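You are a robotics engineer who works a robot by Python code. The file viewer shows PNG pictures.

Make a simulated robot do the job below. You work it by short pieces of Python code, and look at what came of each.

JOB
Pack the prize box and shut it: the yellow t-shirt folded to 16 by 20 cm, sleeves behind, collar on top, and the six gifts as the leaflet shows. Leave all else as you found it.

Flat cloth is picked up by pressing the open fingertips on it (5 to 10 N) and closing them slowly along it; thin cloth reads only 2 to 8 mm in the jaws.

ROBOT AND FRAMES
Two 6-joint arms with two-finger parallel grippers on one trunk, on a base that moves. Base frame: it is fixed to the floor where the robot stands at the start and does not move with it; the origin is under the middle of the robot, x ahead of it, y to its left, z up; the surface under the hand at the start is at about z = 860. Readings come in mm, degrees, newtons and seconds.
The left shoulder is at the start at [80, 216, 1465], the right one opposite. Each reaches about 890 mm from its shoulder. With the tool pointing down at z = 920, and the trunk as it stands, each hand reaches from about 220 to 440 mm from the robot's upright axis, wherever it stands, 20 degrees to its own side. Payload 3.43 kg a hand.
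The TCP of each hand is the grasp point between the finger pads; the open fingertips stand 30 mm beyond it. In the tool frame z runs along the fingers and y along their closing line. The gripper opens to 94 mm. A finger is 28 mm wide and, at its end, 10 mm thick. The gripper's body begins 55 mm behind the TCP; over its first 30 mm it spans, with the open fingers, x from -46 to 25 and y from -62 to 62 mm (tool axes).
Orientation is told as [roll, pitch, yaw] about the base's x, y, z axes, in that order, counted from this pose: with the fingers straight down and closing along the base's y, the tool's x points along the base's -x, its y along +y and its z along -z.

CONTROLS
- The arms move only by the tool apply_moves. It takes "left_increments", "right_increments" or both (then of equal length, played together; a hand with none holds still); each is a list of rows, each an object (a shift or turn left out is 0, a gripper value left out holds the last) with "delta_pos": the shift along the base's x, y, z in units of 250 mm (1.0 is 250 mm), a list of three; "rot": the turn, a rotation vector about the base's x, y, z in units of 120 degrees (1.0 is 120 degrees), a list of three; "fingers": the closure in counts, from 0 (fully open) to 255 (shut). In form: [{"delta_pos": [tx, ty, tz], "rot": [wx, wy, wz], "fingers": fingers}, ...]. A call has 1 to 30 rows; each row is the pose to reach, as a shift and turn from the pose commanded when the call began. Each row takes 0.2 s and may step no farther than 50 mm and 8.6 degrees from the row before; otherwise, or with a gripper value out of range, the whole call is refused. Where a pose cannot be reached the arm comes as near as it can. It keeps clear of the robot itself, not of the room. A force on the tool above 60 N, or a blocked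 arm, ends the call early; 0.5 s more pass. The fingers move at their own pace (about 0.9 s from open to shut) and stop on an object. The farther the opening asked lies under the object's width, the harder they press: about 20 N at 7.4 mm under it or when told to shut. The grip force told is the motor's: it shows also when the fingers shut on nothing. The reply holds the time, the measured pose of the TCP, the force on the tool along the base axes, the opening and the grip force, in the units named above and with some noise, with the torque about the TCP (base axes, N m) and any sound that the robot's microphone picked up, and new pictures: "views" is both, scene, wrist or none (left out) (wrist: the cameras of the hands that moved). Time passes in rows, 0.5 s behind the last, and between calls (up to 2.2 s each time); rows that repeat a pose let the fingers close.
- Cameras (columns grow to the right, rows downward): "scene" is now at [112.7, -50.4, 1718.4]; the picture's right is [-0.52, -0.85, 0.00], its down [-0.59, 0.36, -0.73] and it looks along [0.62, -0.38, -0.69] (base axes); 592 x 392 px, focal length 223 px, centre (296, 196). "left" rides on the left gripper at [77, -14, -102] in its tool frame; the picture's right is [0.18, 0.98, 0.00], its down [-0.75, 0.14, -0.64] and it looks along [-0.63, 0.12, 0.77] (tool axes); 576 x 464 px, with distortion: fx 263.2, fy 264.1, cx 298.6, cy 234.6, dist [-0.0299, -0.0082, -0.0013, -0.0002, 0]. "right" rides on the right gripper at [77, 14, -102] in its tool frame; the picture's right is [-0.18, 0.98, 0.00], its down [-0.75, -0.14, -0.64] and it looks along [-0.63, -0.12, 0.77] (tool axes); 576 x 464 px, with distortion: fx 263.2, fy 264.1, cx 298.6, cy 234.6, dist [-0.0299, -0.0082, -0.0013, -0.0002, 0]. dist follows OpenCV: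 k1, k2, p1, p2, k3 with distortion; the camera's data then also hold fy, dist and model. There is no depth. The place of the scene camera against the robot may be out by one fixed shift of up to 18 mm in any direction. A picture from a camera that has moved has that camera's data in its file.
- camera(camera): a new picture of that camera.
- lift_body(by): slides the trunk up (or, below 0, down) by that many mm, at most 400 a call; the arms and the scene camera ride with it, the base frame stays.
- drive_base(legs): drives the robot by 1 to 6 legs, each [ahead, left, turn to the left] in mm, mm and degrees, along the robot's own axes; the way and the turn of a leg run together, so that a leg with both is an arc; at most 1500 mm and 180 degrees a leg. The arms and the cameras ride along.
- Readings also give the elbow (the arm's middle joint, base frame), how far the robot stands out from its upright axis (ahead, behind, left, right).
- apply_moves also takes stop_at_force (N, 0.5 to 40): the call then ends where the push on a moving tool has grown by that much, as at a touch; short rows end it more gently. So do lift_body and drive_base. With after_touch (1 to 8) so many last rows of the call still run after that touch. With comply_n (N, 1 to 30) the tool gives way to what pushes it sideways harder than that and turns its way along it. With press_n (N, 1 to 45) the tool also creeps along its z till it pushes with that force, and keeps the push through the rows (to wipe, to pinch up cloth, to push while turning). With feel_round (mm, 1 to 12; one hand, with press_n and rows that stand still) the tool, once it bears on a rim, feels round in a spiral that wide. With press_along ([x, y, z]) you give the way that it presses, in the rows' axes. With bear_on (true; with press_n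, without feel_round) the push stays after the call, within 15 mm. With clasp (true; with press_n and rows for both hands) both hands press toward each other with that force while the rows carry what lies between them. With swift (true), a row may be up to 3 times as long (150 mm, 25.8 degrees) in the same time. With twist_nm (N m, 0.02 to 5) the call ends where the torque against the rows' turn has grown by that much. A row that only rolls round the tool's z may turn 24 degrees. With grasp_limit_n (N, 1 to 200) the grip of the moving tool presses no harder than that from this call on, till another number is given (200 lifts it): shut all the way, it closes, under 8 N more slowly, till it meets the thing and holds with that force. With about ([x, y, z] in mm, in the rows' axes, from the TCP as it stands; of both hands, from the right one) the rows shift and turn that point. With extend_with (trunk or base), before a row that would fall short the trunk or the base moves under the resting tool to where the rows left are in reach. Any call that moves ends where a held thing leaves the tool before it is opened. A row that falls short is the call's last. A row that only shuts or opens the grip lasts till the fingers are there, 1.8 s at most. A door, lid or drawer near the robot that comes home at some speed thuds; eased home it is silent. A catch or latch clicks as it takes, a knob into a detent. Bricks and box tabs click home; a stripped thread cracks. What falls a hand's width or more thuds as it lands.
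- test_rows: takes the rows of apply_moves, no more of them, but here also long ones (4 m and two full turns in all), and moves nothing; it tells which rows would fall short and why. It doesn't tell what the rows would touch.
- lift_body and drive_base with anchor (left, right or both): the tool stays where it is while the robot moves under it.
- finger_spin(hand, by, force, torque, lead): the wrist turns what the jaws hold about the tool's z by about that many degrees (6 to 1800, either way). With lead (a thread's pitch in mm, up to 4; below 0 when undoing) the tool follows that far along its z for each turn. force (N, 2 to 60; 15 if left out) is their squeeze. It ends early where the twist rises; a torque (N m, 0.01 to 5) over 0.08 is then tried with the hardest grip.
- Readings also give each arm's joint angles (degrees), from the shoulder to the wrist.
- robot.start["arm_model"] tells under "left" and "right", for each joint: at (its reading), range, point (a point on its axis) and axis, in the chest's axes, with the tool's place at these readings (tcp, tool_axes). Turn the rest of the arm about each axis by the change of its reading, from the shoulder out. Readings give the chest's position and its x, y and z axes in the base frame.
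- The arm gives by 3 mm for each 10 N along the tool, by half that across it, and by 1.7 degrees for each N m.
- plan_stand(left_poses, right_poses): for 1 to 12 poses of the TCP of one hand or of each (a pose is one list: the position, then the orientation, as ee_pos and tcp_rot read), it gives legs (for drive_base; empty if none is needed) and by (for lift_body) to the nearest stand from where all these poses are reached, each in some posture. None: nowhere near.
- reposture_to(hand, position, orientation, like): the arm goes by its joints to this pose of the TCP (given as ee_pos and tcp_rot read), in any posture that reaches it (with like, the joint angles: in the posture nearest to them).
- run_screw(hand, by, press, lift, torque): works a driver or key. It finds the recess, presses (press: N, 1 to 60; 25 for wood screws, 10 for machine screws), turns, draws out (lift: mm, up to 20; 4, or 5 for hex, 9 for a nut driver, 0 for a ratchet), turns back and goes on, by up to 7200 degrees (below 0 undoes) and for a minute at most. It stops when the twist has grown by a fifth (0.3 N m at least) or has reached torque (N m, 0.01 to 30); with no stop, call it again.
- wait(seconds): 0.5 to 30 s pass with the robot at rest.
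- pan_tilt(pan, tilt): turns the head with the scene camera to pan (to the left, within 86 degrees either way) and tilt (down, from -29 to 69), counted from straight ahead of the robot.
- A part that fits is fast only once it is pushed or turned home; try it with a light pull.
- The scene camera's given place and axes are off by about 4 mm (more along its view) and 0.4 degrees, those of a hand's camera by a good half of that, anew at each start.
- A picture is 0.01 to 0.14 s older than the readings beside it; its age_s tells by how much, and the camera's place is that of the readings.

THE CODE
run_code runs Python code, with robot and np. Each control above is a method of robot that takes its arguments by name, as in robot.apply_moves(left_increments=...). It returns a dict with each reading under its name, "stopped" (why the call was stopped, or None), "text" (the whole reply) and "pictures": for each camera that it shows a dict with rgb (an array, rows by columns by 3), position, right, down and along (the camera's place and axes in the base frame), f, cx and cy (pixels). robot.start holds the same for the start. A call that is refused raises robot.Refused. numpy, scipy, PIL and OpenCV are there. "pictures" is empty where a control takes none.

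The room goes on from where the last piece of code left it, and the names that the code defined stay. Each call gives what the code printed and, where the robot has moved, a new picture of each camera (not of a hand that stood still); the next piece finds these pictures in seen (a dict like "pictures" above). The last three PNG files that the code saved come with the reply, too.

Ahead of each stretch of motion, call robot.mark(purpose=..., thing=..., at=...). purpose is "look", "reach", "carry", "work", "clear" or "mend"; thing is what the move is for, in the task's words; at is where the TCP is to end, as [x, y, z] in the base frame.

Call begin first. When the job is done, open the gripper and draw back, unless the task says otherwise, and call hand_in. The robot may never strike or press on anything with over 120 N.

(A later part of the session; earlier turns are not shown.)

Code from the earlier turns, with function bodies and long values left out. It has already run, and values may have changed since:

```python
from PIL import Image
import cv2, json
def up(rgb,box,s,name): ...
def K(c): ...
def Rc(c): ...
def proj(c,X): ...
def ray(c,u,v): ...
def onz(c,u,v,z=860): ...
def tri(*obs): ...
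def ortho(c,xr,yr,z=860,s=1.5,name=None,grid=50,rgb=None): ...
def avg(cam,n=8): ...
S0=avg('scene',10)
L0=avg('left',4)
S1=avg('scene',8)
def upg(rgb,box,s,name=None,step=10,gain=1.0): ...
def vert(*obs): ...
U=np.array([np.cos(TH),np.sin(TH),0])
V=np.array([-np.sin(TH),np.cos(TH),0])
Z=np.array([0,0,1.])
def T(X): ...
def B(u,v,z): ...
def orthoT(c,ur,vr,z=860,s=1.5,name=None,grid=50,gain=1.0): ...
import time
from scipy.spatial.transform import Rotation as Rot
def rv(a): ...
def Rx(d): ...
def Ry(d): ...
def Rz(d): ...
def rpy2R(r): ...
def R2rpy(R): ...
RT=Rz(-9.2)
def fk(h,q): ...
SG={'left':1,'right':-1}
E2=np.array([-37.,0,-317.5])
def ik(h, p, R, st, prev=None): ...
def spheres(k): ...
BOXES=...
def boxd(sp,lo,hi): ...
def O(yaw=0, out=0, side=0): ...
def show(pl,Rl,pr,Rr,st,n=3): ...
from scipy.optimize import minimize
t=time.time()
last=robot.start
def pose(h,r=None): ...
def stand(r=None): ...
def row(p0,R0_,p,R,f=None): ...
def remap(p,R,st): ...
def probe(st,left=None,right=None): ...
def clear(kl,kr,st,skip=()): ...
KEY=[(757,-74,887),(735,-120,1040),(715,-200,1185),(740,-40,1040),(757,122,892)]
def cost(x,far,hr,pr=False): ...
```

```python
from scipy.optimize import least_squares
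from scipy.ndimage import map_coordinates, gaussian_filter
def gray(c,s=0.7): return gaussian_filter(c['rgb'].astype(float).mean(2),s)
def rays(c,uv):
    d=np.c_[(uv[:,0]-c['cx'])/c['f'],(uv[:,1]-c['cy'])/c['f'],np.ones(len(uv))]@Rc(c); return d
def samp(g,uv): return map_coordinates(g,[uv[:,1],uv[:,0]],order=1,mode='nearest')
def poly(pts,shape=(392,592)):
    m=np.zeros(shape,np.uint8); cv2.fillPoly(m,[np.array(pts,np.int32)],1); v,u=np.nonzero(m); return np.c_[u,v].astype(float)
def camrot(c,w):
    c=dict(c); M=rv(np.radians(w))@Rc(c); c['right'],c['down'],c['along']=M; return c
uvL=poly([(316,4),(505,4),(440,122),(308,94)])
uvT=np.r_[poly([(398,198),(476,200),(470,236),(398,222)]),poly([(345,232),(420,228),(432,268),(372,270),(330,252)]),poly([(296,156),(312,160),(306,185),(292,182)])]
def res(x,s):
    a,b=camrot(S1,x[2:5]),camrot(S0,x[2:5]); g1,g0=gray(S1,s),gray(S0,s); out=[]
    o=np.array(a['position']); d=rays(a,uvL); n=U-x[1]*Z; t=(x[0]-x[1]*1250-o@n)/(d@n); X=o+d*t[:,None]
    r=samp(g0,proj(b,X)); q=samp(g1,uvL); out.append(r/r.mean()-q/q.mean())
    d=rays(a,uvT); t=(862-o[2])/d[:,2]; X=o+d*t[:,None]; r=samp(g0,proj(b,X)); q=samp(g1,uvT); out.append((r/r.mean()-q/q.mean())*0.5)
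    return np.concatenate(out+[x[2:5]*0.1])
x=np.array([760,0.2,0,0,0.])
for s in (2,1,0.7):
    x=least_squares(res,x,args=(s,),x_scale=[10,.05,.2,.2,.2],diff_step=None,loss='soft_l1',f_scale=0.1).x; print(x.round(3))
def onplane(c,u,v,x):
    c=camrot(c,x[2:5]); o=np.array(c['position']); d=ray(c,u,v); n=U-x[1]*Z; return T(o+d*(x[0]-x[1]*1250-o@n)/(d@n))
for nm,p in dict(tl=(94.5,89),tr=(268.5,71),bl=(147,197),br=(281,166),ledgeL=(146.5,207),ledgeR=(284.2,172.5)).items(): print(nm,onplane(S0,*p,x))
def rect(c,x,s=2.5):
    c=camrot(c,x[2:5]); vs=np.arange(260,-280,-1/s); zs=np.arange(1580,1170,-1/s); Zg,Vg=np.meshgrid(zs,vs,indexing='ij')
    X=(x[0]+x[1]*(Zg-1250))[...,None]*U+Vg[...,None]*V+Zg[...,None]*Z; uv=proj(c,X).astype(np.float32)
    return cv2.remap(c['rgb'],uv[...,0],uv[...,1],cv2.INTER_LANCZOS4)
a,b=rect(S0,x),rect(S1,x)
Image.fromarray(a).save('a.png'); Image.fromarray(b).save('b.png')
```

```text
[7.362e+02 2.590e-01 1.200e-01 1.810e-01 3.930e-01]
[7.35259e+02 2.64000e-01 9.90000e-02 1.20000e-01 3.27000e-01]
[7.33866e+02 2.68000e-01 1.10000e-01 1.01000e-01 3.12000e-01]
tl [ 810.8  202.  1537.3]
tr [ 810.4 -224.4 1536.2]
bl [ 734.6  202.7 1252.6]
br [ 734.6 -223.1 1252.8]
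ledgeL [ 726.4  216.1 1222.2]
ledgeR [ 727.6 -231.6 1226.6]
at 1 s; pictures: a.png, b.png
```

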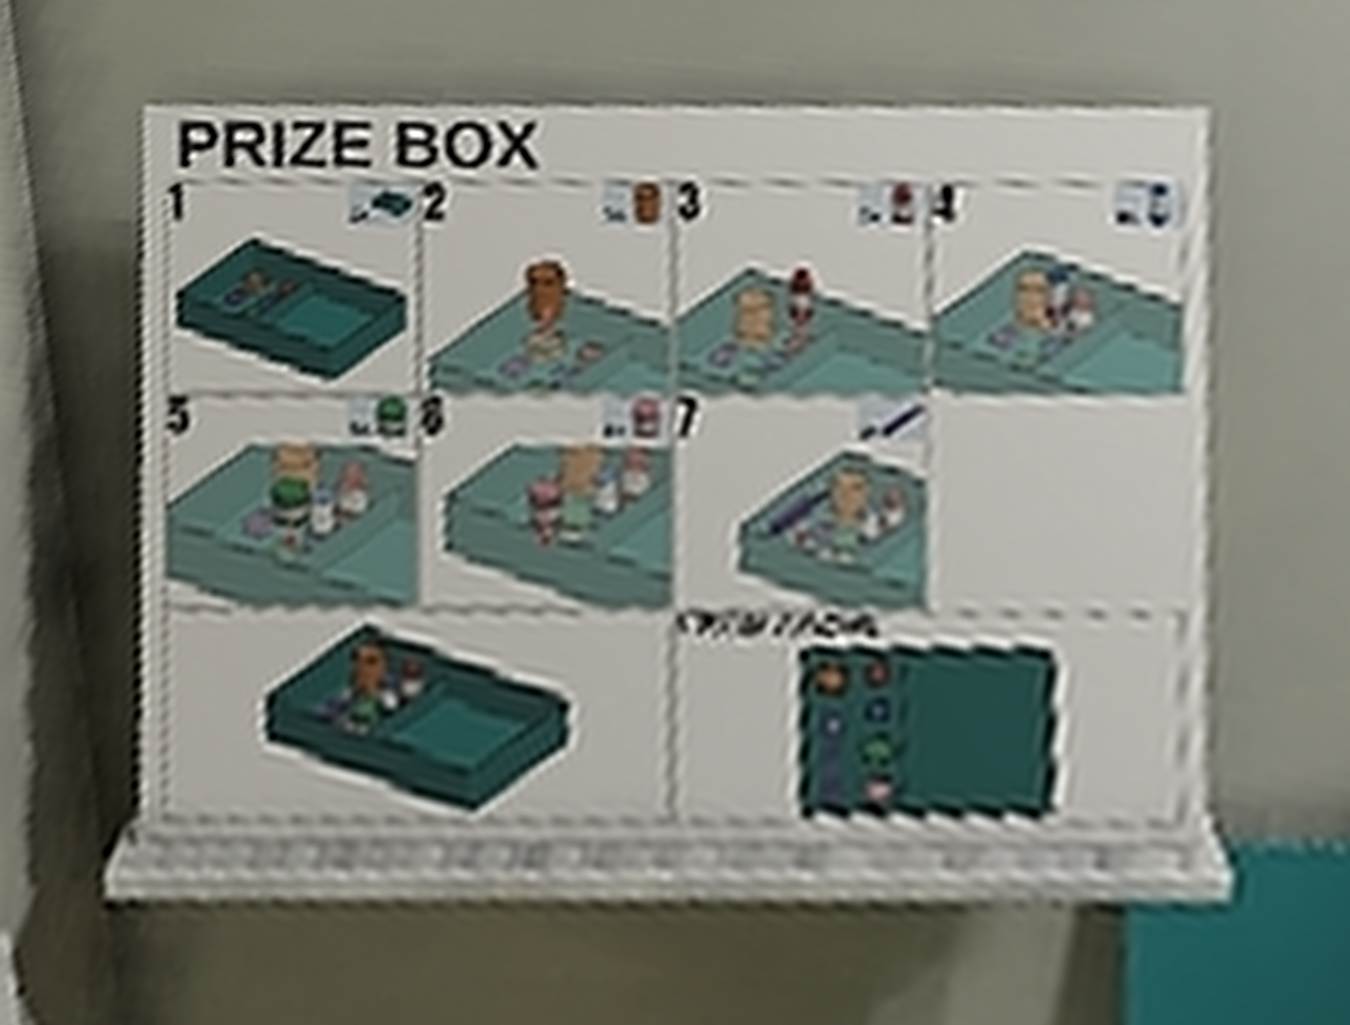

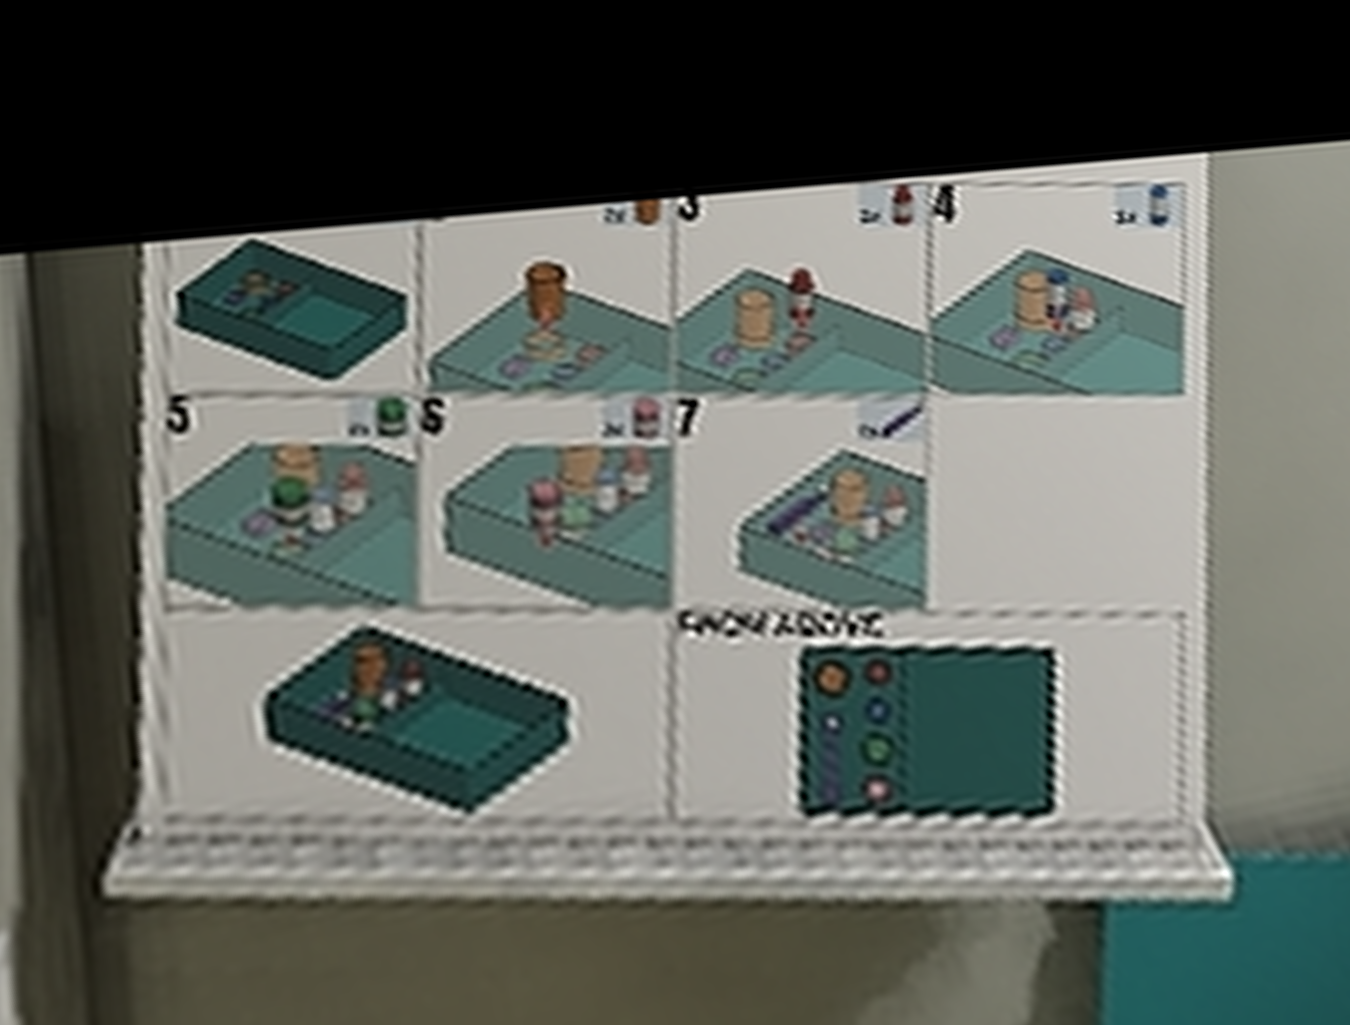

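```python
BOXES['ledge']=[(705,-235,1230),(840,220,1268)]; BOXES['leaf']=[(735,-225,1268),(840,205,1340)]; BOXES['leaf2']=[(755,-225,1340),(840,205,1550)]
def tcpF(F,R): return np.asarray(F,float)-30*R[:,2]
KEY=[(748,-74,864),(722,-110,1000),(703,-168,1098),(703,-30,1000),(708,98,868)]
def cost(x,far,hr,pr=False):
    st=(x[0]*5,x[1]*5,x[2],1400+x[3]*5); J=0
    J+=max(0,st[3]-1500)**2+max(0,st[0]-130)**2+max(0,st[1]+15)**2+10*max(0,hr[0]-st[2])**2+10*max(0,st[2]-hr[1])**2
    for i,(u,v,z) in enumerate(KEY):
        fo,fs,no,ns=x[4+4*i:8+4*i]
        if i==0: fs=ns=0
        wt=0.1 if i in(0,4) else 0.02
        J+=wt*(fo**2+no**2)+0.02*(fs**2+ns**2)+max(0,fo-35)**2
        if i==4: J+=0.2*(max(0,fs+10)**2+max(0,ns+10)**2)
        near='right' if far=='left' else 'left'
        Rf,Rn=O(0,fo,fs),O(0,no,ns)
        ks={far:ik(far,tcpF((u,v,z),Rf),Rf,st),near:ik(near,tcpF((u-324,v,z),Rn),Rn,st)}
        c=clear(ks['left'],ks['right'],st)
        J+=sum(max(0,35-b)**2 for b in c.values())+sum(5*max(0,10-k['mg'])**2 for k in ks.values())
        if pr: print(np.round([fo,fs,no,ns]),end=' '); show(ks['left']['p'],ks['left']['R'],ks['right']['p'],ks['right']['R'],st)
    if pr: print('stand',np.round(st),J)
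    return J
for far,s0,hr in (('left',[10,-4,-5,15],(-8,10)),('left',[10,-4,0,15],(0,10)),('right',[20,-25,9,15],(0,9)),('right',[20,-25,15,15],(0,20))):
    x0=np.array(s0+[20,0,10,0]*5,float)
    r=minimize(cost,x0,args=(far,hr),method='L-BFGS-B',options=dict(maxiter=80,eps=0.05))
    print(far); cost(r.x,far,hr,True)
```

```text
left
[30.  0.  8.  0.] l [-18.  31.  38. -19. -44.  38.] mg 9 D 666| r [-44.  -2.  91.  -5. -82.  35.] mg 33 D 531| [('arms', 37), ('l-table', 58), ('r-table', 74)]
[23. -0. 11.  1.] l [-21.  28.  72. -12. -79.  31.] mg 36 D 594| r [ -42.   -8.  122.   -6. -104.   31.] mg 11 D 398| [('l-ledge', 35), ('arms', 37), ('r-chest', 61)]
[37. -0. 18.  5.] l [-31.  26.  87. -23. -84.  37.] mg 31 D 544| r [ -32.  -14.  144.   -3. -112.   22.] mg 3 D 281| [('l-ledge', 35), ('arms', 41), ('r-chest', 70)]
[18. -7. 12. 10.] l [-10.  20.  85.   1. -85.  21.] mg 30 D 552| r [-52.  -8. 120.  -1. -97.  43.] mg 18 D 406| [('l-ledge', 34), ('arms', 34), ('r-chest', 45)]
[ 9. -9. 15. 11.] l [  7.  24.  56.   8. -70.   1.] mg 24 D 635| r [-66.   6.  81.  -7. -69.  60.] mg 41 D 566| [('r-chest', 32), ('arms', 44), ('l-switch', 61)]
stand [  68.  -44.   -9. 1503.] 619.8205879975873
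left
[32.  0. 14.  0.] l [-22.  32.  36. -20. -40.  36.] mg 7 D 669| r [-47.  -6.  94. -10. -79.  46.] mg 36 D 517| [('arms', 34), ('l-table', 53), ('r-table', 74)]
[24. -3. 12.  4.] l [-24.  28.  72.  -8. -77.  27.] mg 38 D 594| r [ -42.  -12.  125.   -5. -101.   39.] mg 14 D 381| [('arms', 35), ('l-ledge', 37), ('r-chest', 56)]
[ 37.  -8.  31. -11.] l [-32.  24.  90. -14. -80.  35.] mg 35 D 532| r [ -59.  -18.  143.  -34. -111.   37.] mg 4 D 290| [('r-chest', 30), ('l-ledge', 33), ('arms', 35)]
[ 18. -16.  12.  21.] l [-10.  21.  83.  11. -82.  15.] mg 33 D 558| r [-47. -13. 124.   5. -87.  48.] mg 23 D 389| [('l-ledge', 35), ('r-chest', 50), ('arms', 56)]
[ 6. -8. 16. 13.] l [  2.  32.  44.   9. -70.  -2.] mg 13 D 659| r [-65.   6.  81.  -9. -68.  67.] mg 42 D 566| [('r-chest', 32), ('l-switch', 61), ('arms', 66)]
stand [  72.  -80.   -2. 1500.] 645.7796058728535
right
[-1.  0. -0.  0.] l [-53.  -2. 100.   0. -98.  44.] mg 17 D 496| r [-11.  33.  50.   0. -84.  20.] mg 18 D 647| [('arms', 36), ('r-back', 43), ('l-chest', 63)]
[ 23.  10.   7. -21.] l [-54.  -9. 129.  10. -99.  49.] mg 16 D 360| r [ -7.  10. 106.   3. -91.  19.] mg 24 D 470| [('r-ledge', 35), ('arms', 35), ('l-chest', 36)]
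[ 37.  18.   1. -36.] l [ -54.   -2.  136.   25. -105.   58.] mg 10 D 324| r [  3.   3. 128.  10. -92.  16.] mg 19 D 366| [('r-ledge', 33), ('arms', 34), ('l-chest', 36)]
[ 19.  -0.   6. -16.] l [ -45.  -17.  137.    9. -105.   41.] mg 10 D 319| r [-22.  18.  97. -10. -99.  28.] mg 16 D 505| [('r-ledge', 35), ('l-chest', 50), ('arms', 53)]
[ 11.  -3.  -0. -10.] l [-17. -23. 118.  10. -94.   9.] mg 21 D 413| r [-32.  39.  40. -10. -73.  44.] mg 10 D 664| [('l-table', 71), ('r-table', 76), ('r-switch', 81)]
stand [ 130.  -60.    9. 1454.] 126.97384474656984
right
[-1.  0. -0.  0.] l [-54.  -0.  98.   0. -98.  34.] mg 17 D 502| r [ -4.  28.  59.   0. -88.  24.] mg 27 D 627| [('r-back', 43), ('arms', 50), ('l-chest', 63)]
[ 23.   9.   8. -15.] l [ -56.   -6.  127.    8. -105.   40.] mg 10 D 370| r [ -2.   7. 111.  -0. -93.  23.] mg 22 D 448| [('r-ledge', 35), ('l-chest', 36), ('arms', 41)]
[ 37.   6.   5. -37.] l [ -54.   -3.  137.   27. -105.   50.] mg 10 D 320| r [  1.   1. 132.  -7. -97.  18.] mg 15 D 344| [('r-ledge', 34), ('arms', 35), ('l-chest', 35)]
[18. -0. 13. -8.] l [ -52.  -16.  136.   -0. -105.   33.] mg 10 D 324| r [ -16.   15.  101.  -11. -101.   32.] mg 14 D 490| [('r-ledge', 35), ('l-chest', 39), ('arms', 67)]
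[  9.  -5.  -0. -11.] l [-15. -16. 113.  11. -98.  -3.] mg 17 D 439| r [-26.  39.  40. -10. -76.  47.] mg 10 D 664| [('l-table', 69), ('r-table', 75), ('r-switch', 76)]
stand [ 130. -108.   20. 1456.] 108.09915335121126
at 1 s; pictures: none, as the robot has not moved
```

```python
def brief(r):
    s=f"t={r['time_s']} stopped={r['stopped']} stand={np.round(stand(r),1)}"
    for h in SG:
        p,R=pose(h,r); s+=f"\n {h}: tcp {p.round(1)} tip {(p+30*R[:,2]).round(1)} rpyT {R2rpy(R).round(1)} F {r[h+'_ft_force']} open {r[h+'_opening']} grip {r[h+'_finger_force']} q {r[h+'_joint angles']}"
    ex=[l for l in r['text'].split('\n') if not any(l.startswith(k) for k in ('time_s','left_','right_','trunk travel','robot x','stands out','chest','head pan'))]
    print(s,*ex,sep='\n ')
robot.mark(purpose="reach",thing="yellow t-shirt",at=[573,-138,1000])
last=robot.drive_base(legs=[[115,-88,0]])
brief(last); print(last['stands out'])
S2=avg('scene',8); L2=avg('left',3); R2=avg('right',3)
orthoT(S2,(320,880),(-620,300),s=1.5,name='a.png')
```

```text
t=3.3 stopped=None stand=[ 125.3  -63.3    9.5 1464.4]
 left: tcp [ 586.3  -40.4 1000.6] tip [586.4 -40.4 970.6] rpyT [-0.1 -0.1  9.2] F [1.0, -0.4, 1.0] open 94.0 grip 0.1 q [-35.2, 18.6, 0.0, 91.1, 0.0, -109.7, 35.2]
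 right: tcp [ 528.6 -426.  1000.2] tip [ 528.8 -426.   970.2] rpyT [-0.2 -0.3  9.2] F [2.1, 1.1, -1.1] open 94.0 grip 0.1 q [38.5, -1.5, 0.0, 116.9, 0.0, -115.2, -38.5]
[510.0, 400.0, 380.0, 480.0]
at 3 s; pictures: scene, right, left, a.png
```

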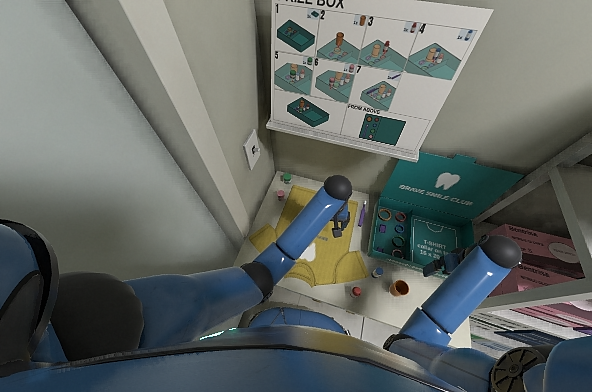

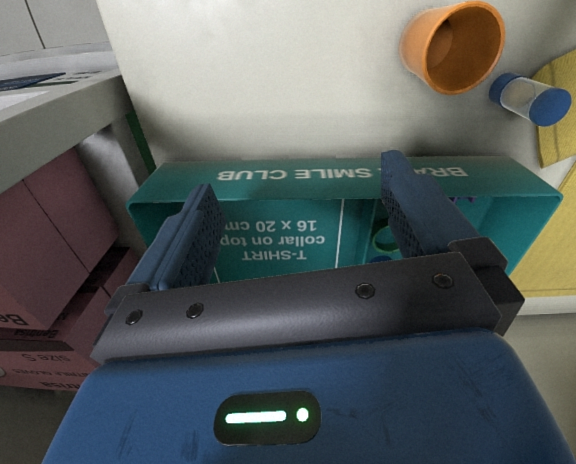

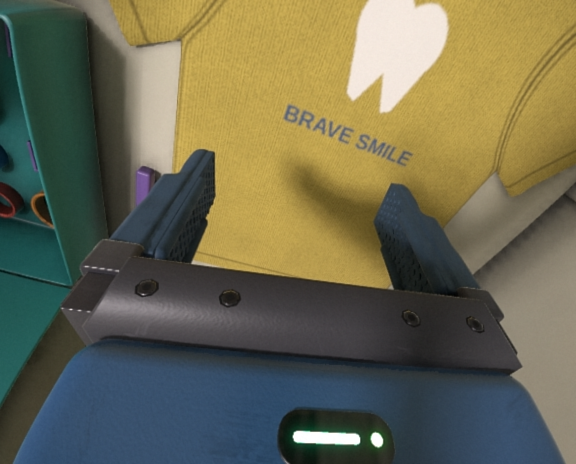

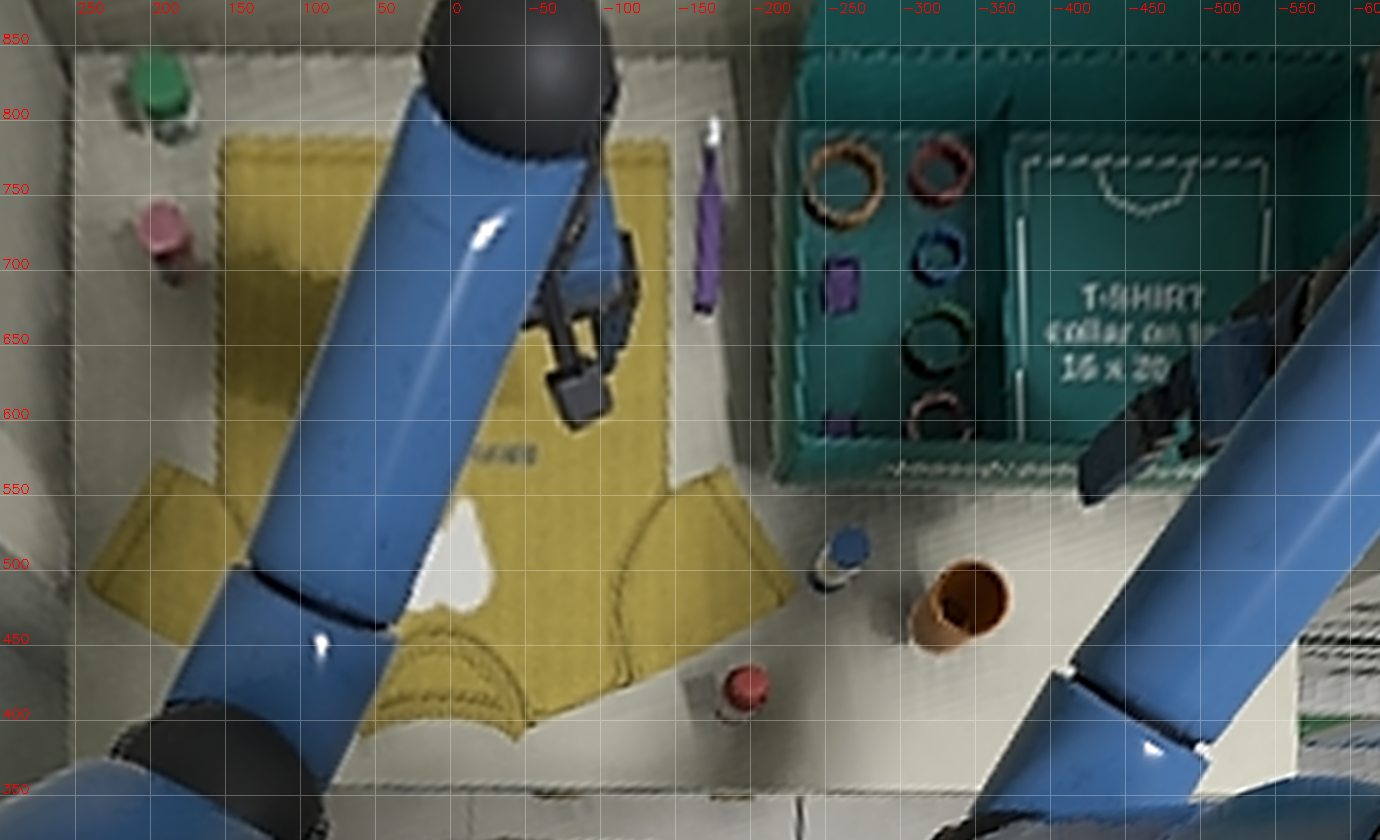

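```python
def og(c,ur,vr,z,s=2): return gaussian_filter(orthoT(c,ur,vr,z=z,s=s,grid=0).astype(float).mean(2),1.5)
for z in (854,857,860,863,866,869):
    a=og(L0,(500,600),(-35,80),z); b=og(L2,(500,600),(-35,80),z)
    w=cv2.createHanningWindow(a.shape[::-1],cv2.CV_64F); sh,q=cv2.phaseCorrelate(a-a.mean(),b-b.mean(),w); print(z,np.round(np.array(sh)/2,2),round(q,2))
orthoT(L2,(450,860),(-300,300),z=863,s=2,name='a.png')
orthoT(R2,(380,800),(-620,-140),z=860,s=2.2,name='b.png')
```

```text
854 [-1.39  1.67] -0.0
857 [-0.28  0.24] -0.04
860 [-0.41  0.04] -0.06
863 [-0.95  1.84] 0.49
866 [-0.38  0.15] 0.92
869 [ 0.39 -1.2 ] 1.09
at 3 s; pictures: a.png, b.png
```

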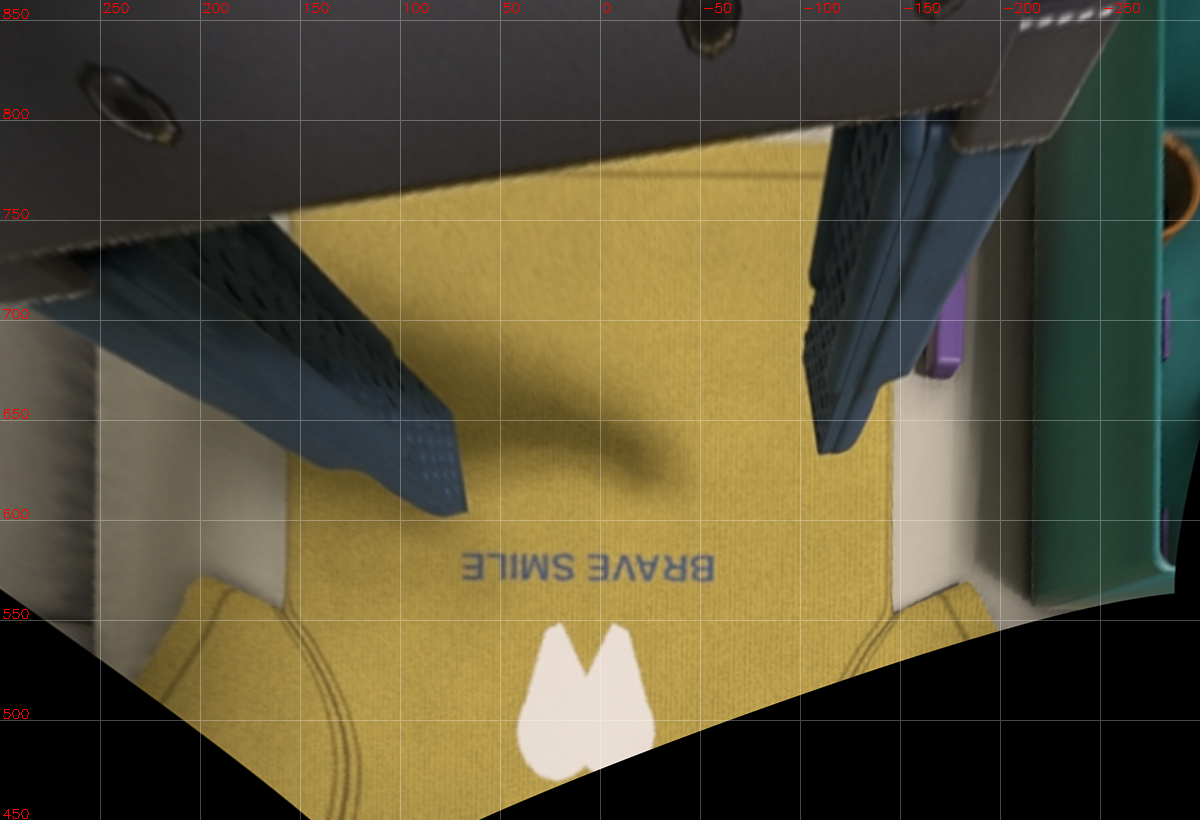

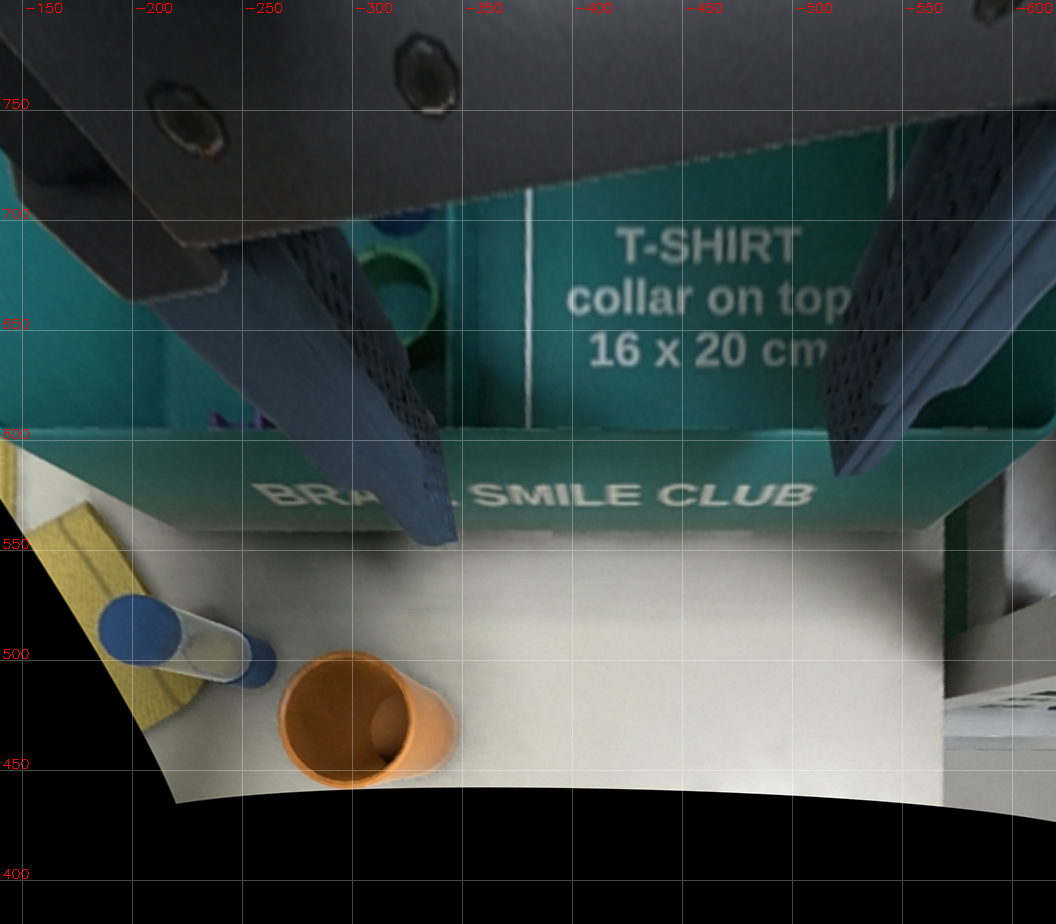

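```python
from scipy.interpolate import PchipInterpolator
def cnt(mm): return float(np.clip(255*(1-mm/94),0,255))
def path(W,step=40,rstep=7.5,ease=True,n=None,tip=True):
    """W: {hand:[(point,R,opening or None),...]} equal lengths; points are fingertip middles (tip) or TCPs, table frame; starts at the present pose."""
    D={}; m=len(next(iter(W.values())))
    for h,L in W.items():
        p0,Ra=pose(h); Ps=[p0+(30*Ra[:,2] if tip else 0)]; Rv=[np.zeros(3)]; Rs=[Ra]; Os=[OPEN[h]]
        for w in L:
            Ps.append(np.asarray(w[0],float)); Rs.append(w[1]); Rv.append(Rot.from_matrix(w[1]@Ra.T).as_rotvec()); Os.append(Os[-1] if len(w)<3 or w[2] is None else w[2])
        D[h]=(np.array(Ps),np.array(Rv),np.array(Os,float),Ra)
    seg=np.max([np.maximum(np.linalg.norm(np.diff(d[0],axis=0),axis=1)/step,np.degrees(np.linalg.norm(np.diff(d[1],axis=0),axis=1))/rstep) for d in D.values()],0)
    s=np.r_[0,np.cumsum(np.maximum(seg,0.3))]; ss=np.linspace(0,s[-1],400); F={h:[PchipInterpolator(s,a) for a in d[:3]] for h,d in D.items()}
    def at(h,x):
        R=rv(F[h][1](x))@D[h][3]; return F[h][0](x)-(30*R[:,2] if tip else 0),R,float(F[h][2](x))
    dl=np.max([[max(np.linalg.norm(b[0]-a[0])/step,np.degrees(Rot.from_matrix(b[1]@a[1].T).magnitude())/rstep,1e-4) for a,b in zip(Q[:-1],Q[1:])] for Q in [[at(h,x) for x in ss] for h in D]],0)
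    cl=np.r_[0,np.cumsum(dl)]
    N=n or int(np.ceil(cl[-1]+(1.3 if ease else 0)))
    w=np.ones(N)
    if ease and N>2: w[0]=0.6; w[-1]=0.35; w[-2]=0.75
    xs=np.interp(np.cumsum(w)/w.sum()*cl[-1],cl,ss)
    return {h:[at(h,x) for x in xs] for h in D}
OPEN={'left':94.,'right':94.}
def check(Pth,skip=(),st=None,verbose=False):
    st=st or stand(); N=len(next(iter(Pth.values()))); worst={}; mg={h:(99,0) for h in Pth}; prev={h:np.array(last[h+'_joint angles']) for h in SG}; jump=0
    for i in range(N):
        ks={h:ik(h,*(Pth[h][i][:2] if h in Pth else pose(h)),st,prev[h]) for h in SG}
        for h in Pth:
            jump=max(jump,np.abs(ks[h]['q']-prev[h]).max()); prev[h]=ks[h]['q']
            if ks[h]['mg']<mg[h][0]: mg[h]=(round(ks[h]['mg'],1),i,ks[h]['q'].round().tolist())
        c=clear(ks['left'],ks['right'],st,skip)
        for k,v in c.items():
            if k not in worst or v<worst[k][0]: worst[k]=(round(v),i)
    print('rows',N,'margins',mg,'jump',round(jump),sorted(worst.items(),key=lambda x:x[1])[:4])
def rows(Pth,fing=True):
    kw={}
    for h,L in Pth.items():
        p0,Ra=pose(h); out=[]; cur=OPEN[h]
        for p,R,o in L:
            f=None
            if fing and o is not None and abs(o-cur)>0.2: f=cnt(o); cur=o
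            out.append(row(p0,Ra,p,R,f))
        kw[h+'_increments']=out
    return kw
def test(Pth,**k):
    check(Pth,**k); print(robot.test_rows(**rows(Pth))['text'])
def go(Pth,quiet=False,**k):
    global last
    last=robot.apply_moves(**rows(Pth),**k)
    for h,L in Pth.items():
        if L[-1][2] is not None: OPEN[h]=L[-1][2]
    if not quiet: brief(last)
    return last
def mark(purpose,thing,p): robot.mark(purpose=purpose,thing=thing,at=[float(x) for x in (RT@np.asarray(p,float)).round()])
Pa=path({'left':[((470,-50,950),O(4),75),((426,-74.5,900),O(),60),((426,-74.5,873),O(),60)],
         'right':[((690,-215,975),O(4,6),75),((750,-74.5,905),O(0,3),60),((750,-74.5,873),O(0,3),60)]})
test(Pa)
```

```text
Traceback (most recent call last):
  File "code16", line 57, in <module>
    test(Pa)
    ~~~~^^^^
  File "code16", line 46, in test
    check(Pth,**k); print(robot.test_rows(**rows(Pth))['text'])
    ~~~~~^^^^^^^^^
  File "code16", line 27, in check
    ks={h:ik(h,*(Pth[h][i][:2] if h in Pth else pose(h)),st,prev[h]) for h in SG}
          ~~^^^^^^^^^^^^^^^^^^^^^^^^^^^^^^^^^^^^^^^^^^^^^^^^^^^^^^^^
  File "code8", line 11, in ik
    Dc=np.clip(D,60,L1+L2-0.01)
                    ~~^~~
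TypeError: unsupported operand type(s) for +: 'float' and 'dict'
at 3 s; pictures: none, as the robot has not moved
```

```python
LP2=L2; L2=np.linalg.norm(E2)
test(Pa)
```

```text
rows 14 margins {'left': (np.float64(2.9), 4, [-41.0, 8.0, 0.0, 104.0, 0.0, -112.0, 38.0]), 'right': (np.float64(0.4), 0, [36.0, -1.0, 0.0, 117.0, 1.0, -115.0, -35.0])} jump 11 [('r-ledge', (-10, 8)), ('arms', (26, 11)), ('r-leaf', (38, 8)), ('r-lid', (38, 8))]
every row is in reach
at 3 s; pictures: scene
```

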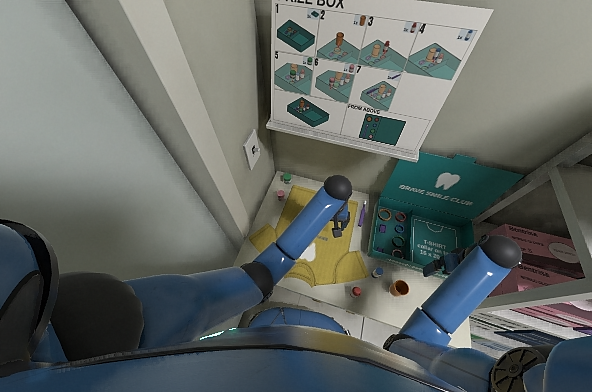

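```python
Pa=path({'left':[((480,-45,952),O(5,2),80),((440,-62,925),O(1,3),64),((426,-74.5,893),O(0,2),60),((426,-74.5,873),O(),60)],
         'right':[((625,-205,965),O(4,10),75),((695,-105,918),O(1,9),62),((750,-74.5,890),O(0,4),60),((750,-74.5,873),O(0,3),60)]})
check(Pa); print(robot.test_rows(**rows(Pa))['text'])
```

```text
rows 13 margins {'left': (np.float64(3.9), 2, [-39.0, 12.0, 0.0, 100.0, -0.0, -111.0, 37.0]), 'right': (np.float64(1.1), 0, [35.0, -3.0, 0.0, 119.0, 1.0, -114.0, -34.0])} jump 14 [('arms', (30, 11)), ('r-back', (48, 12)), ('l-chest', (50, 3)), ('r-ledge', (50, 9))]
every row is in reach
at 3 s; pictures: scene
```

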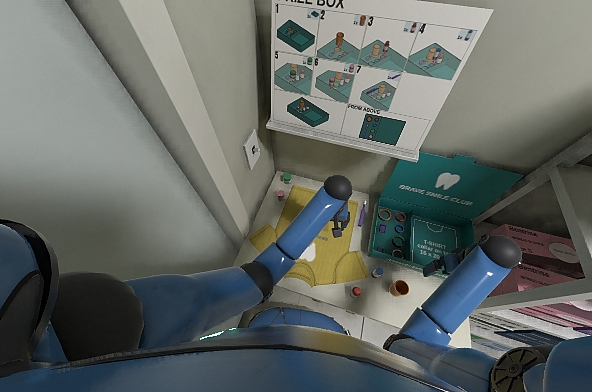

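```python
mark("reach","yellow t-shirt",(426,-74.5,903))
go(Pa)
```

```text
t=6.5 stopped=None stand=[ 128.3  -65.2    9.5 1464.4]
 left: tcp [428.1 -76.1 901.9] tip [428.  -76.1 871.9] rpyT [0.1 0.2 0.1] F [1.0, 2.2, 2.8] open 60.0 grip 0.0 q [-52.0, -1.3, 0.0, 99.0, 0.1, -97.8, 42.9]
 right: tcp [750.5 -76.4 902.3] tip [752.  -76.3 872.3] rpyT [ 0.2 -3.   0.1] F [1.2, 0.7, 0.1] open 61.6 grip 0.1 q [-11.5, 31.3, 0.0, 53.3, -0.9, -81.7, 20.7]
 left joints allow a turn about the tool's z of: [210.0, -130.0]
 right joints allow a turn about the tool's z of: [150.0, -190.0]
at 7 s; pictures: scene, right, left
```

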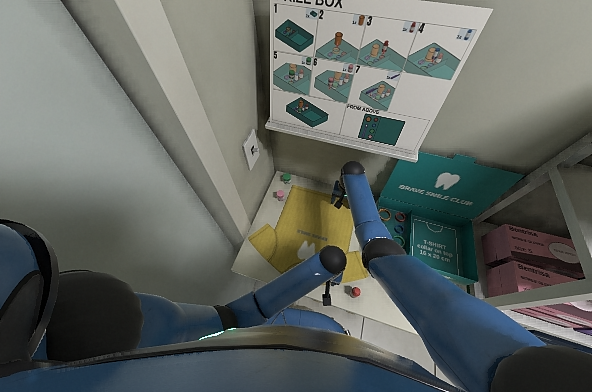

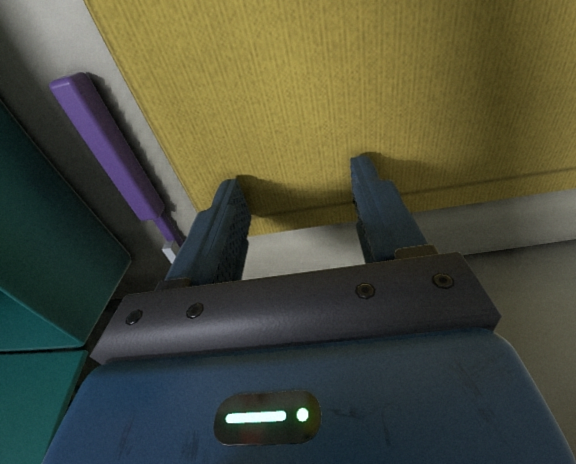

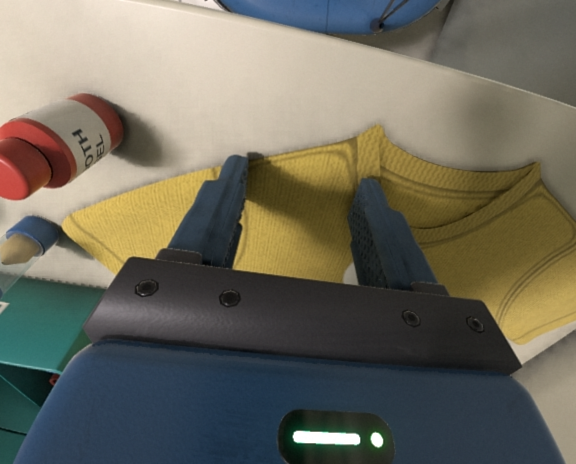

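```python
LA=seen['left']; RA=seen['right']
orthoT(LA,(330,560),(-280,120),z=865,s=3,name='a.png',grid=20)
orthoT(RA,(620,860),(-240,60),z=865,s=3,name='b.png',grid=20)
print(last['text'])
```

```text
time_s: 6.5
left_ee_pos: [410.4, -143.6, 901.9]
left_tcp_rot: [0.1, 0.2, -9.1]
left_ft_force: [1.0, 2.2, 2.8]
left_wrist_torque: [-0.33, 0.19, 0.17]
left_opening: 60.0
left_finger_force: 0.0
left_joint angles: [-52.0, -1.3, 0.0, 99.0, 0.1, -97.8, 42.9]
left_elbow: [214.0, 108.0, 1101.0]
right_ee_pos: [728.6, -195.4, 902.3]
right_tcp_rot: [0.2, -3.0, -9.1]
right_ft_force: [1.2, 0.7, 0.1]
right_wrist_torque: [0.02, 0.22, 0.07]
right_opening: 61.6
right_finger_force: 0.1
right_joint angles: [-11.5, 31.3, 0.0, 53.3, -0.9, -81.7, 20.7]
right_elbow: [412.0, -257.0, 1174.0]
left joints allow a turn about the tool's z of: [210.0, -130.0]
right joints allow a turn about the tool's z of: [150.0, -190.0]
trunk travel left (down, up): [-796.0, 44.0]
robot x, y, heading: [114.4, -85.5, 0.3]
stands out: [660.0, 400.0, 380.0, 380.0]
chest position: [116.2, -84.9, 1464.4]
chest axes: [[1.0, 0.0, 0.0001], [0.0, 1.0, -0.0001], [-0.0001, 0.0001, 1.0]]
head pan, tilt: [8.1, 57.9]
at 7 s; pictures: a.png, b.png
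```

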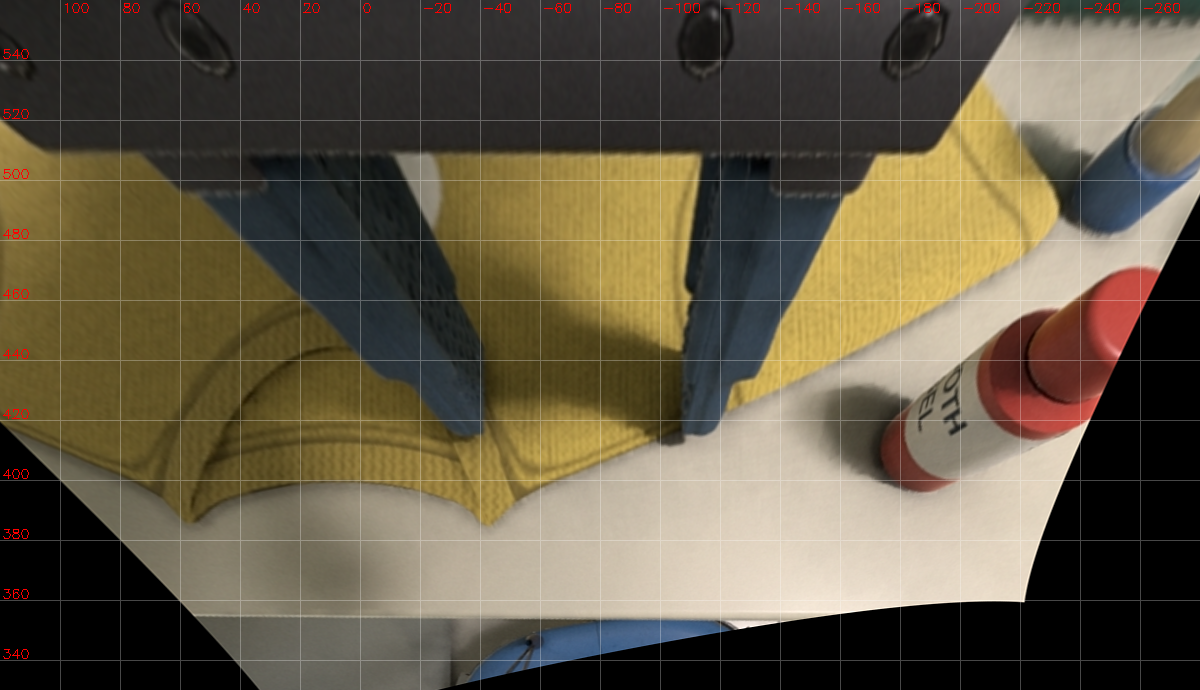

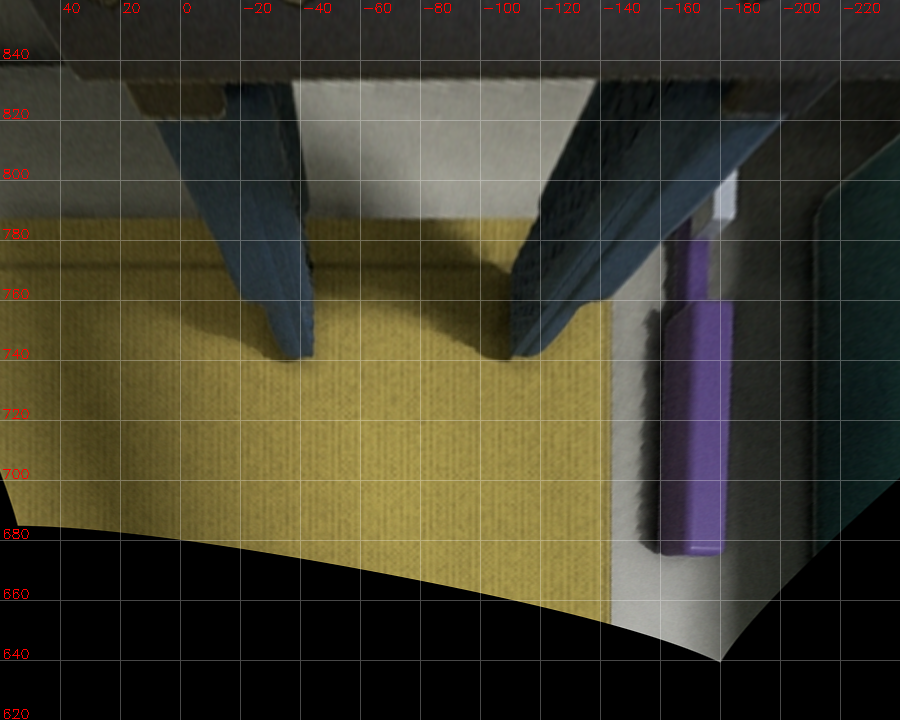

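```python
def pinch(T_,o0,force=7,still=5,stepo=6,**k):
    os_=[o0]*still+list(np.arange(o0-stepo,5,-stepo))+[0,0]
    Pp={h:[(np.asarray(F,float)-30*R[:,2],R,o) for o in os_] for h,(F,R) in T_.items()}
    return go(Pp,press_n=force,**k)
mark("reach","yellow t-shirt",(430,-73,895))
r=pinch({'left':((430,-73,868),O()),'right':((752,-73,868),O(0,3))},60)
```

```text
t=16.7 stopped=None stand=[ 127.2  -65.1    9.5 1464.4]
 left: tcp [429.3 -72.8 892.4] tip [429.5 -72.7 862.4] rpyT [ 0.2 -0.4 -0. ] F [0.9, 0.9, 6.6] open 6.4 grip 4.6 q [-51.6, -1.6, 0.0, 97.5, -0.3, -95.8, 42.4]
 right: tcp [751.1 -72.2 893.1] tip [752.5 -72.2 863.1] rpyT [ 0.  -2.6  0.1] F [-0.3, 1.6, 6.7] open 6.0 grip 5.2 q [-11.9, 32.9, 0.0, 48.8, -0.9, -79.3, 21.2]
 left joints allow a turn about the tool's z of: [210.0, -130.0]
 right joints allow a turn about the tool's z of: [150.0, -190.0]
at 17 s; pictures: scene, right, left
```

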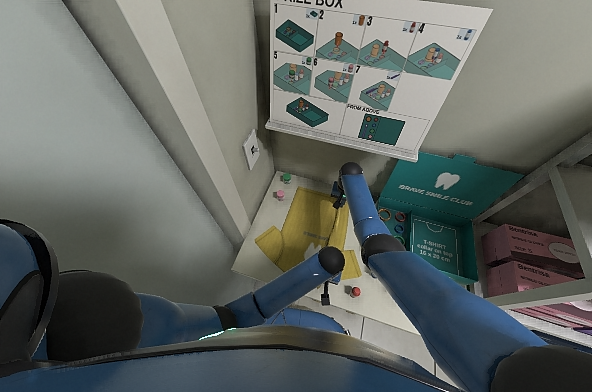

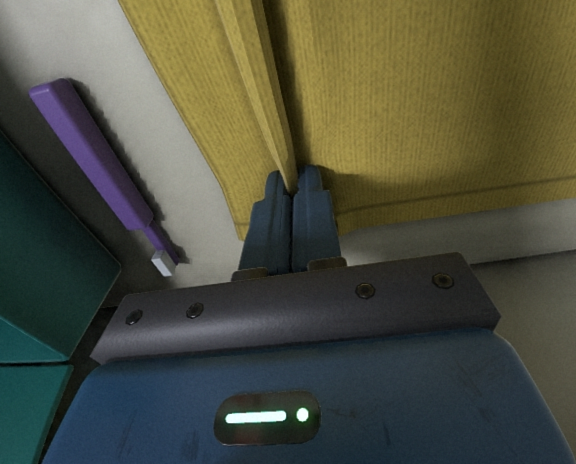

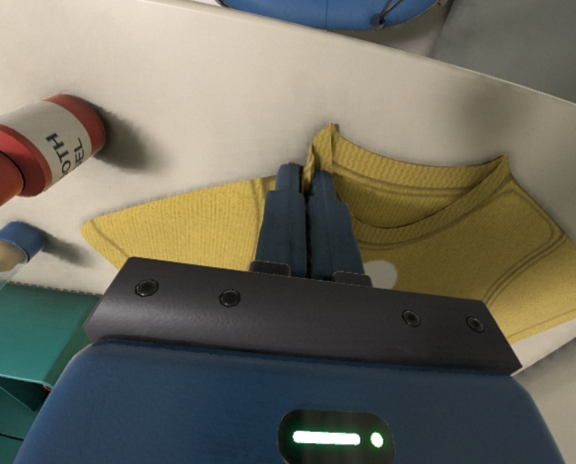

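```python
r=robot.camera(camera='scene'); print(r['text'])
S3=avg('scene',4)
orthoT(S3,(320,880),(-350,300),z=864,s=1.6,name='a.png')
upg(seen['right']['rgb'],(190,0,400,290),3,'b.png',20,1.5)
upg(seen['left']['rgb'],(220,90,420,290),4,'c.png',20,1.3)
def two(uf,v,z,sep,of,on,o=None,dv=0,dz=0): return ((uf,v,z),O(0,*of),o),((uf-sep,v+dv,z+dz),O(0,*on),o)
def mk(Ls,far='right'):
    near='left' if far=='right' else 'right'
    return {far:[a for a,b in Ls],near:[b for a,b in Ls]}
Pl=path(mk([two(750,-74,895,321,(6,0),(0,-3)),two(728,-100,985,320,(22,8),(6,-19)),two(706,-165,1095,319,(37,17),(3,-37))]),step=22,rstep=5)
test(Pl)
```

```text
taken
rows 14 margins {'right': (np.float64(21.1), 13, [2.0, 3.0, 0.0, 126.0, 9.0, -89.0, 17.0]), 'left': (np.float64(11.8), 13, [-52.0, -4.0, 0.0, 135.0, 25.0, -101.0, 55.0])} jump 9 [('r-ledge', (20, 4)), ('arms', (32, 4)), ('l-chest', (39, 13)), ('r-back', (48, 0))]
every row is in reach
at 17 s; pictures: scene, a.png, b.png, c.png
```

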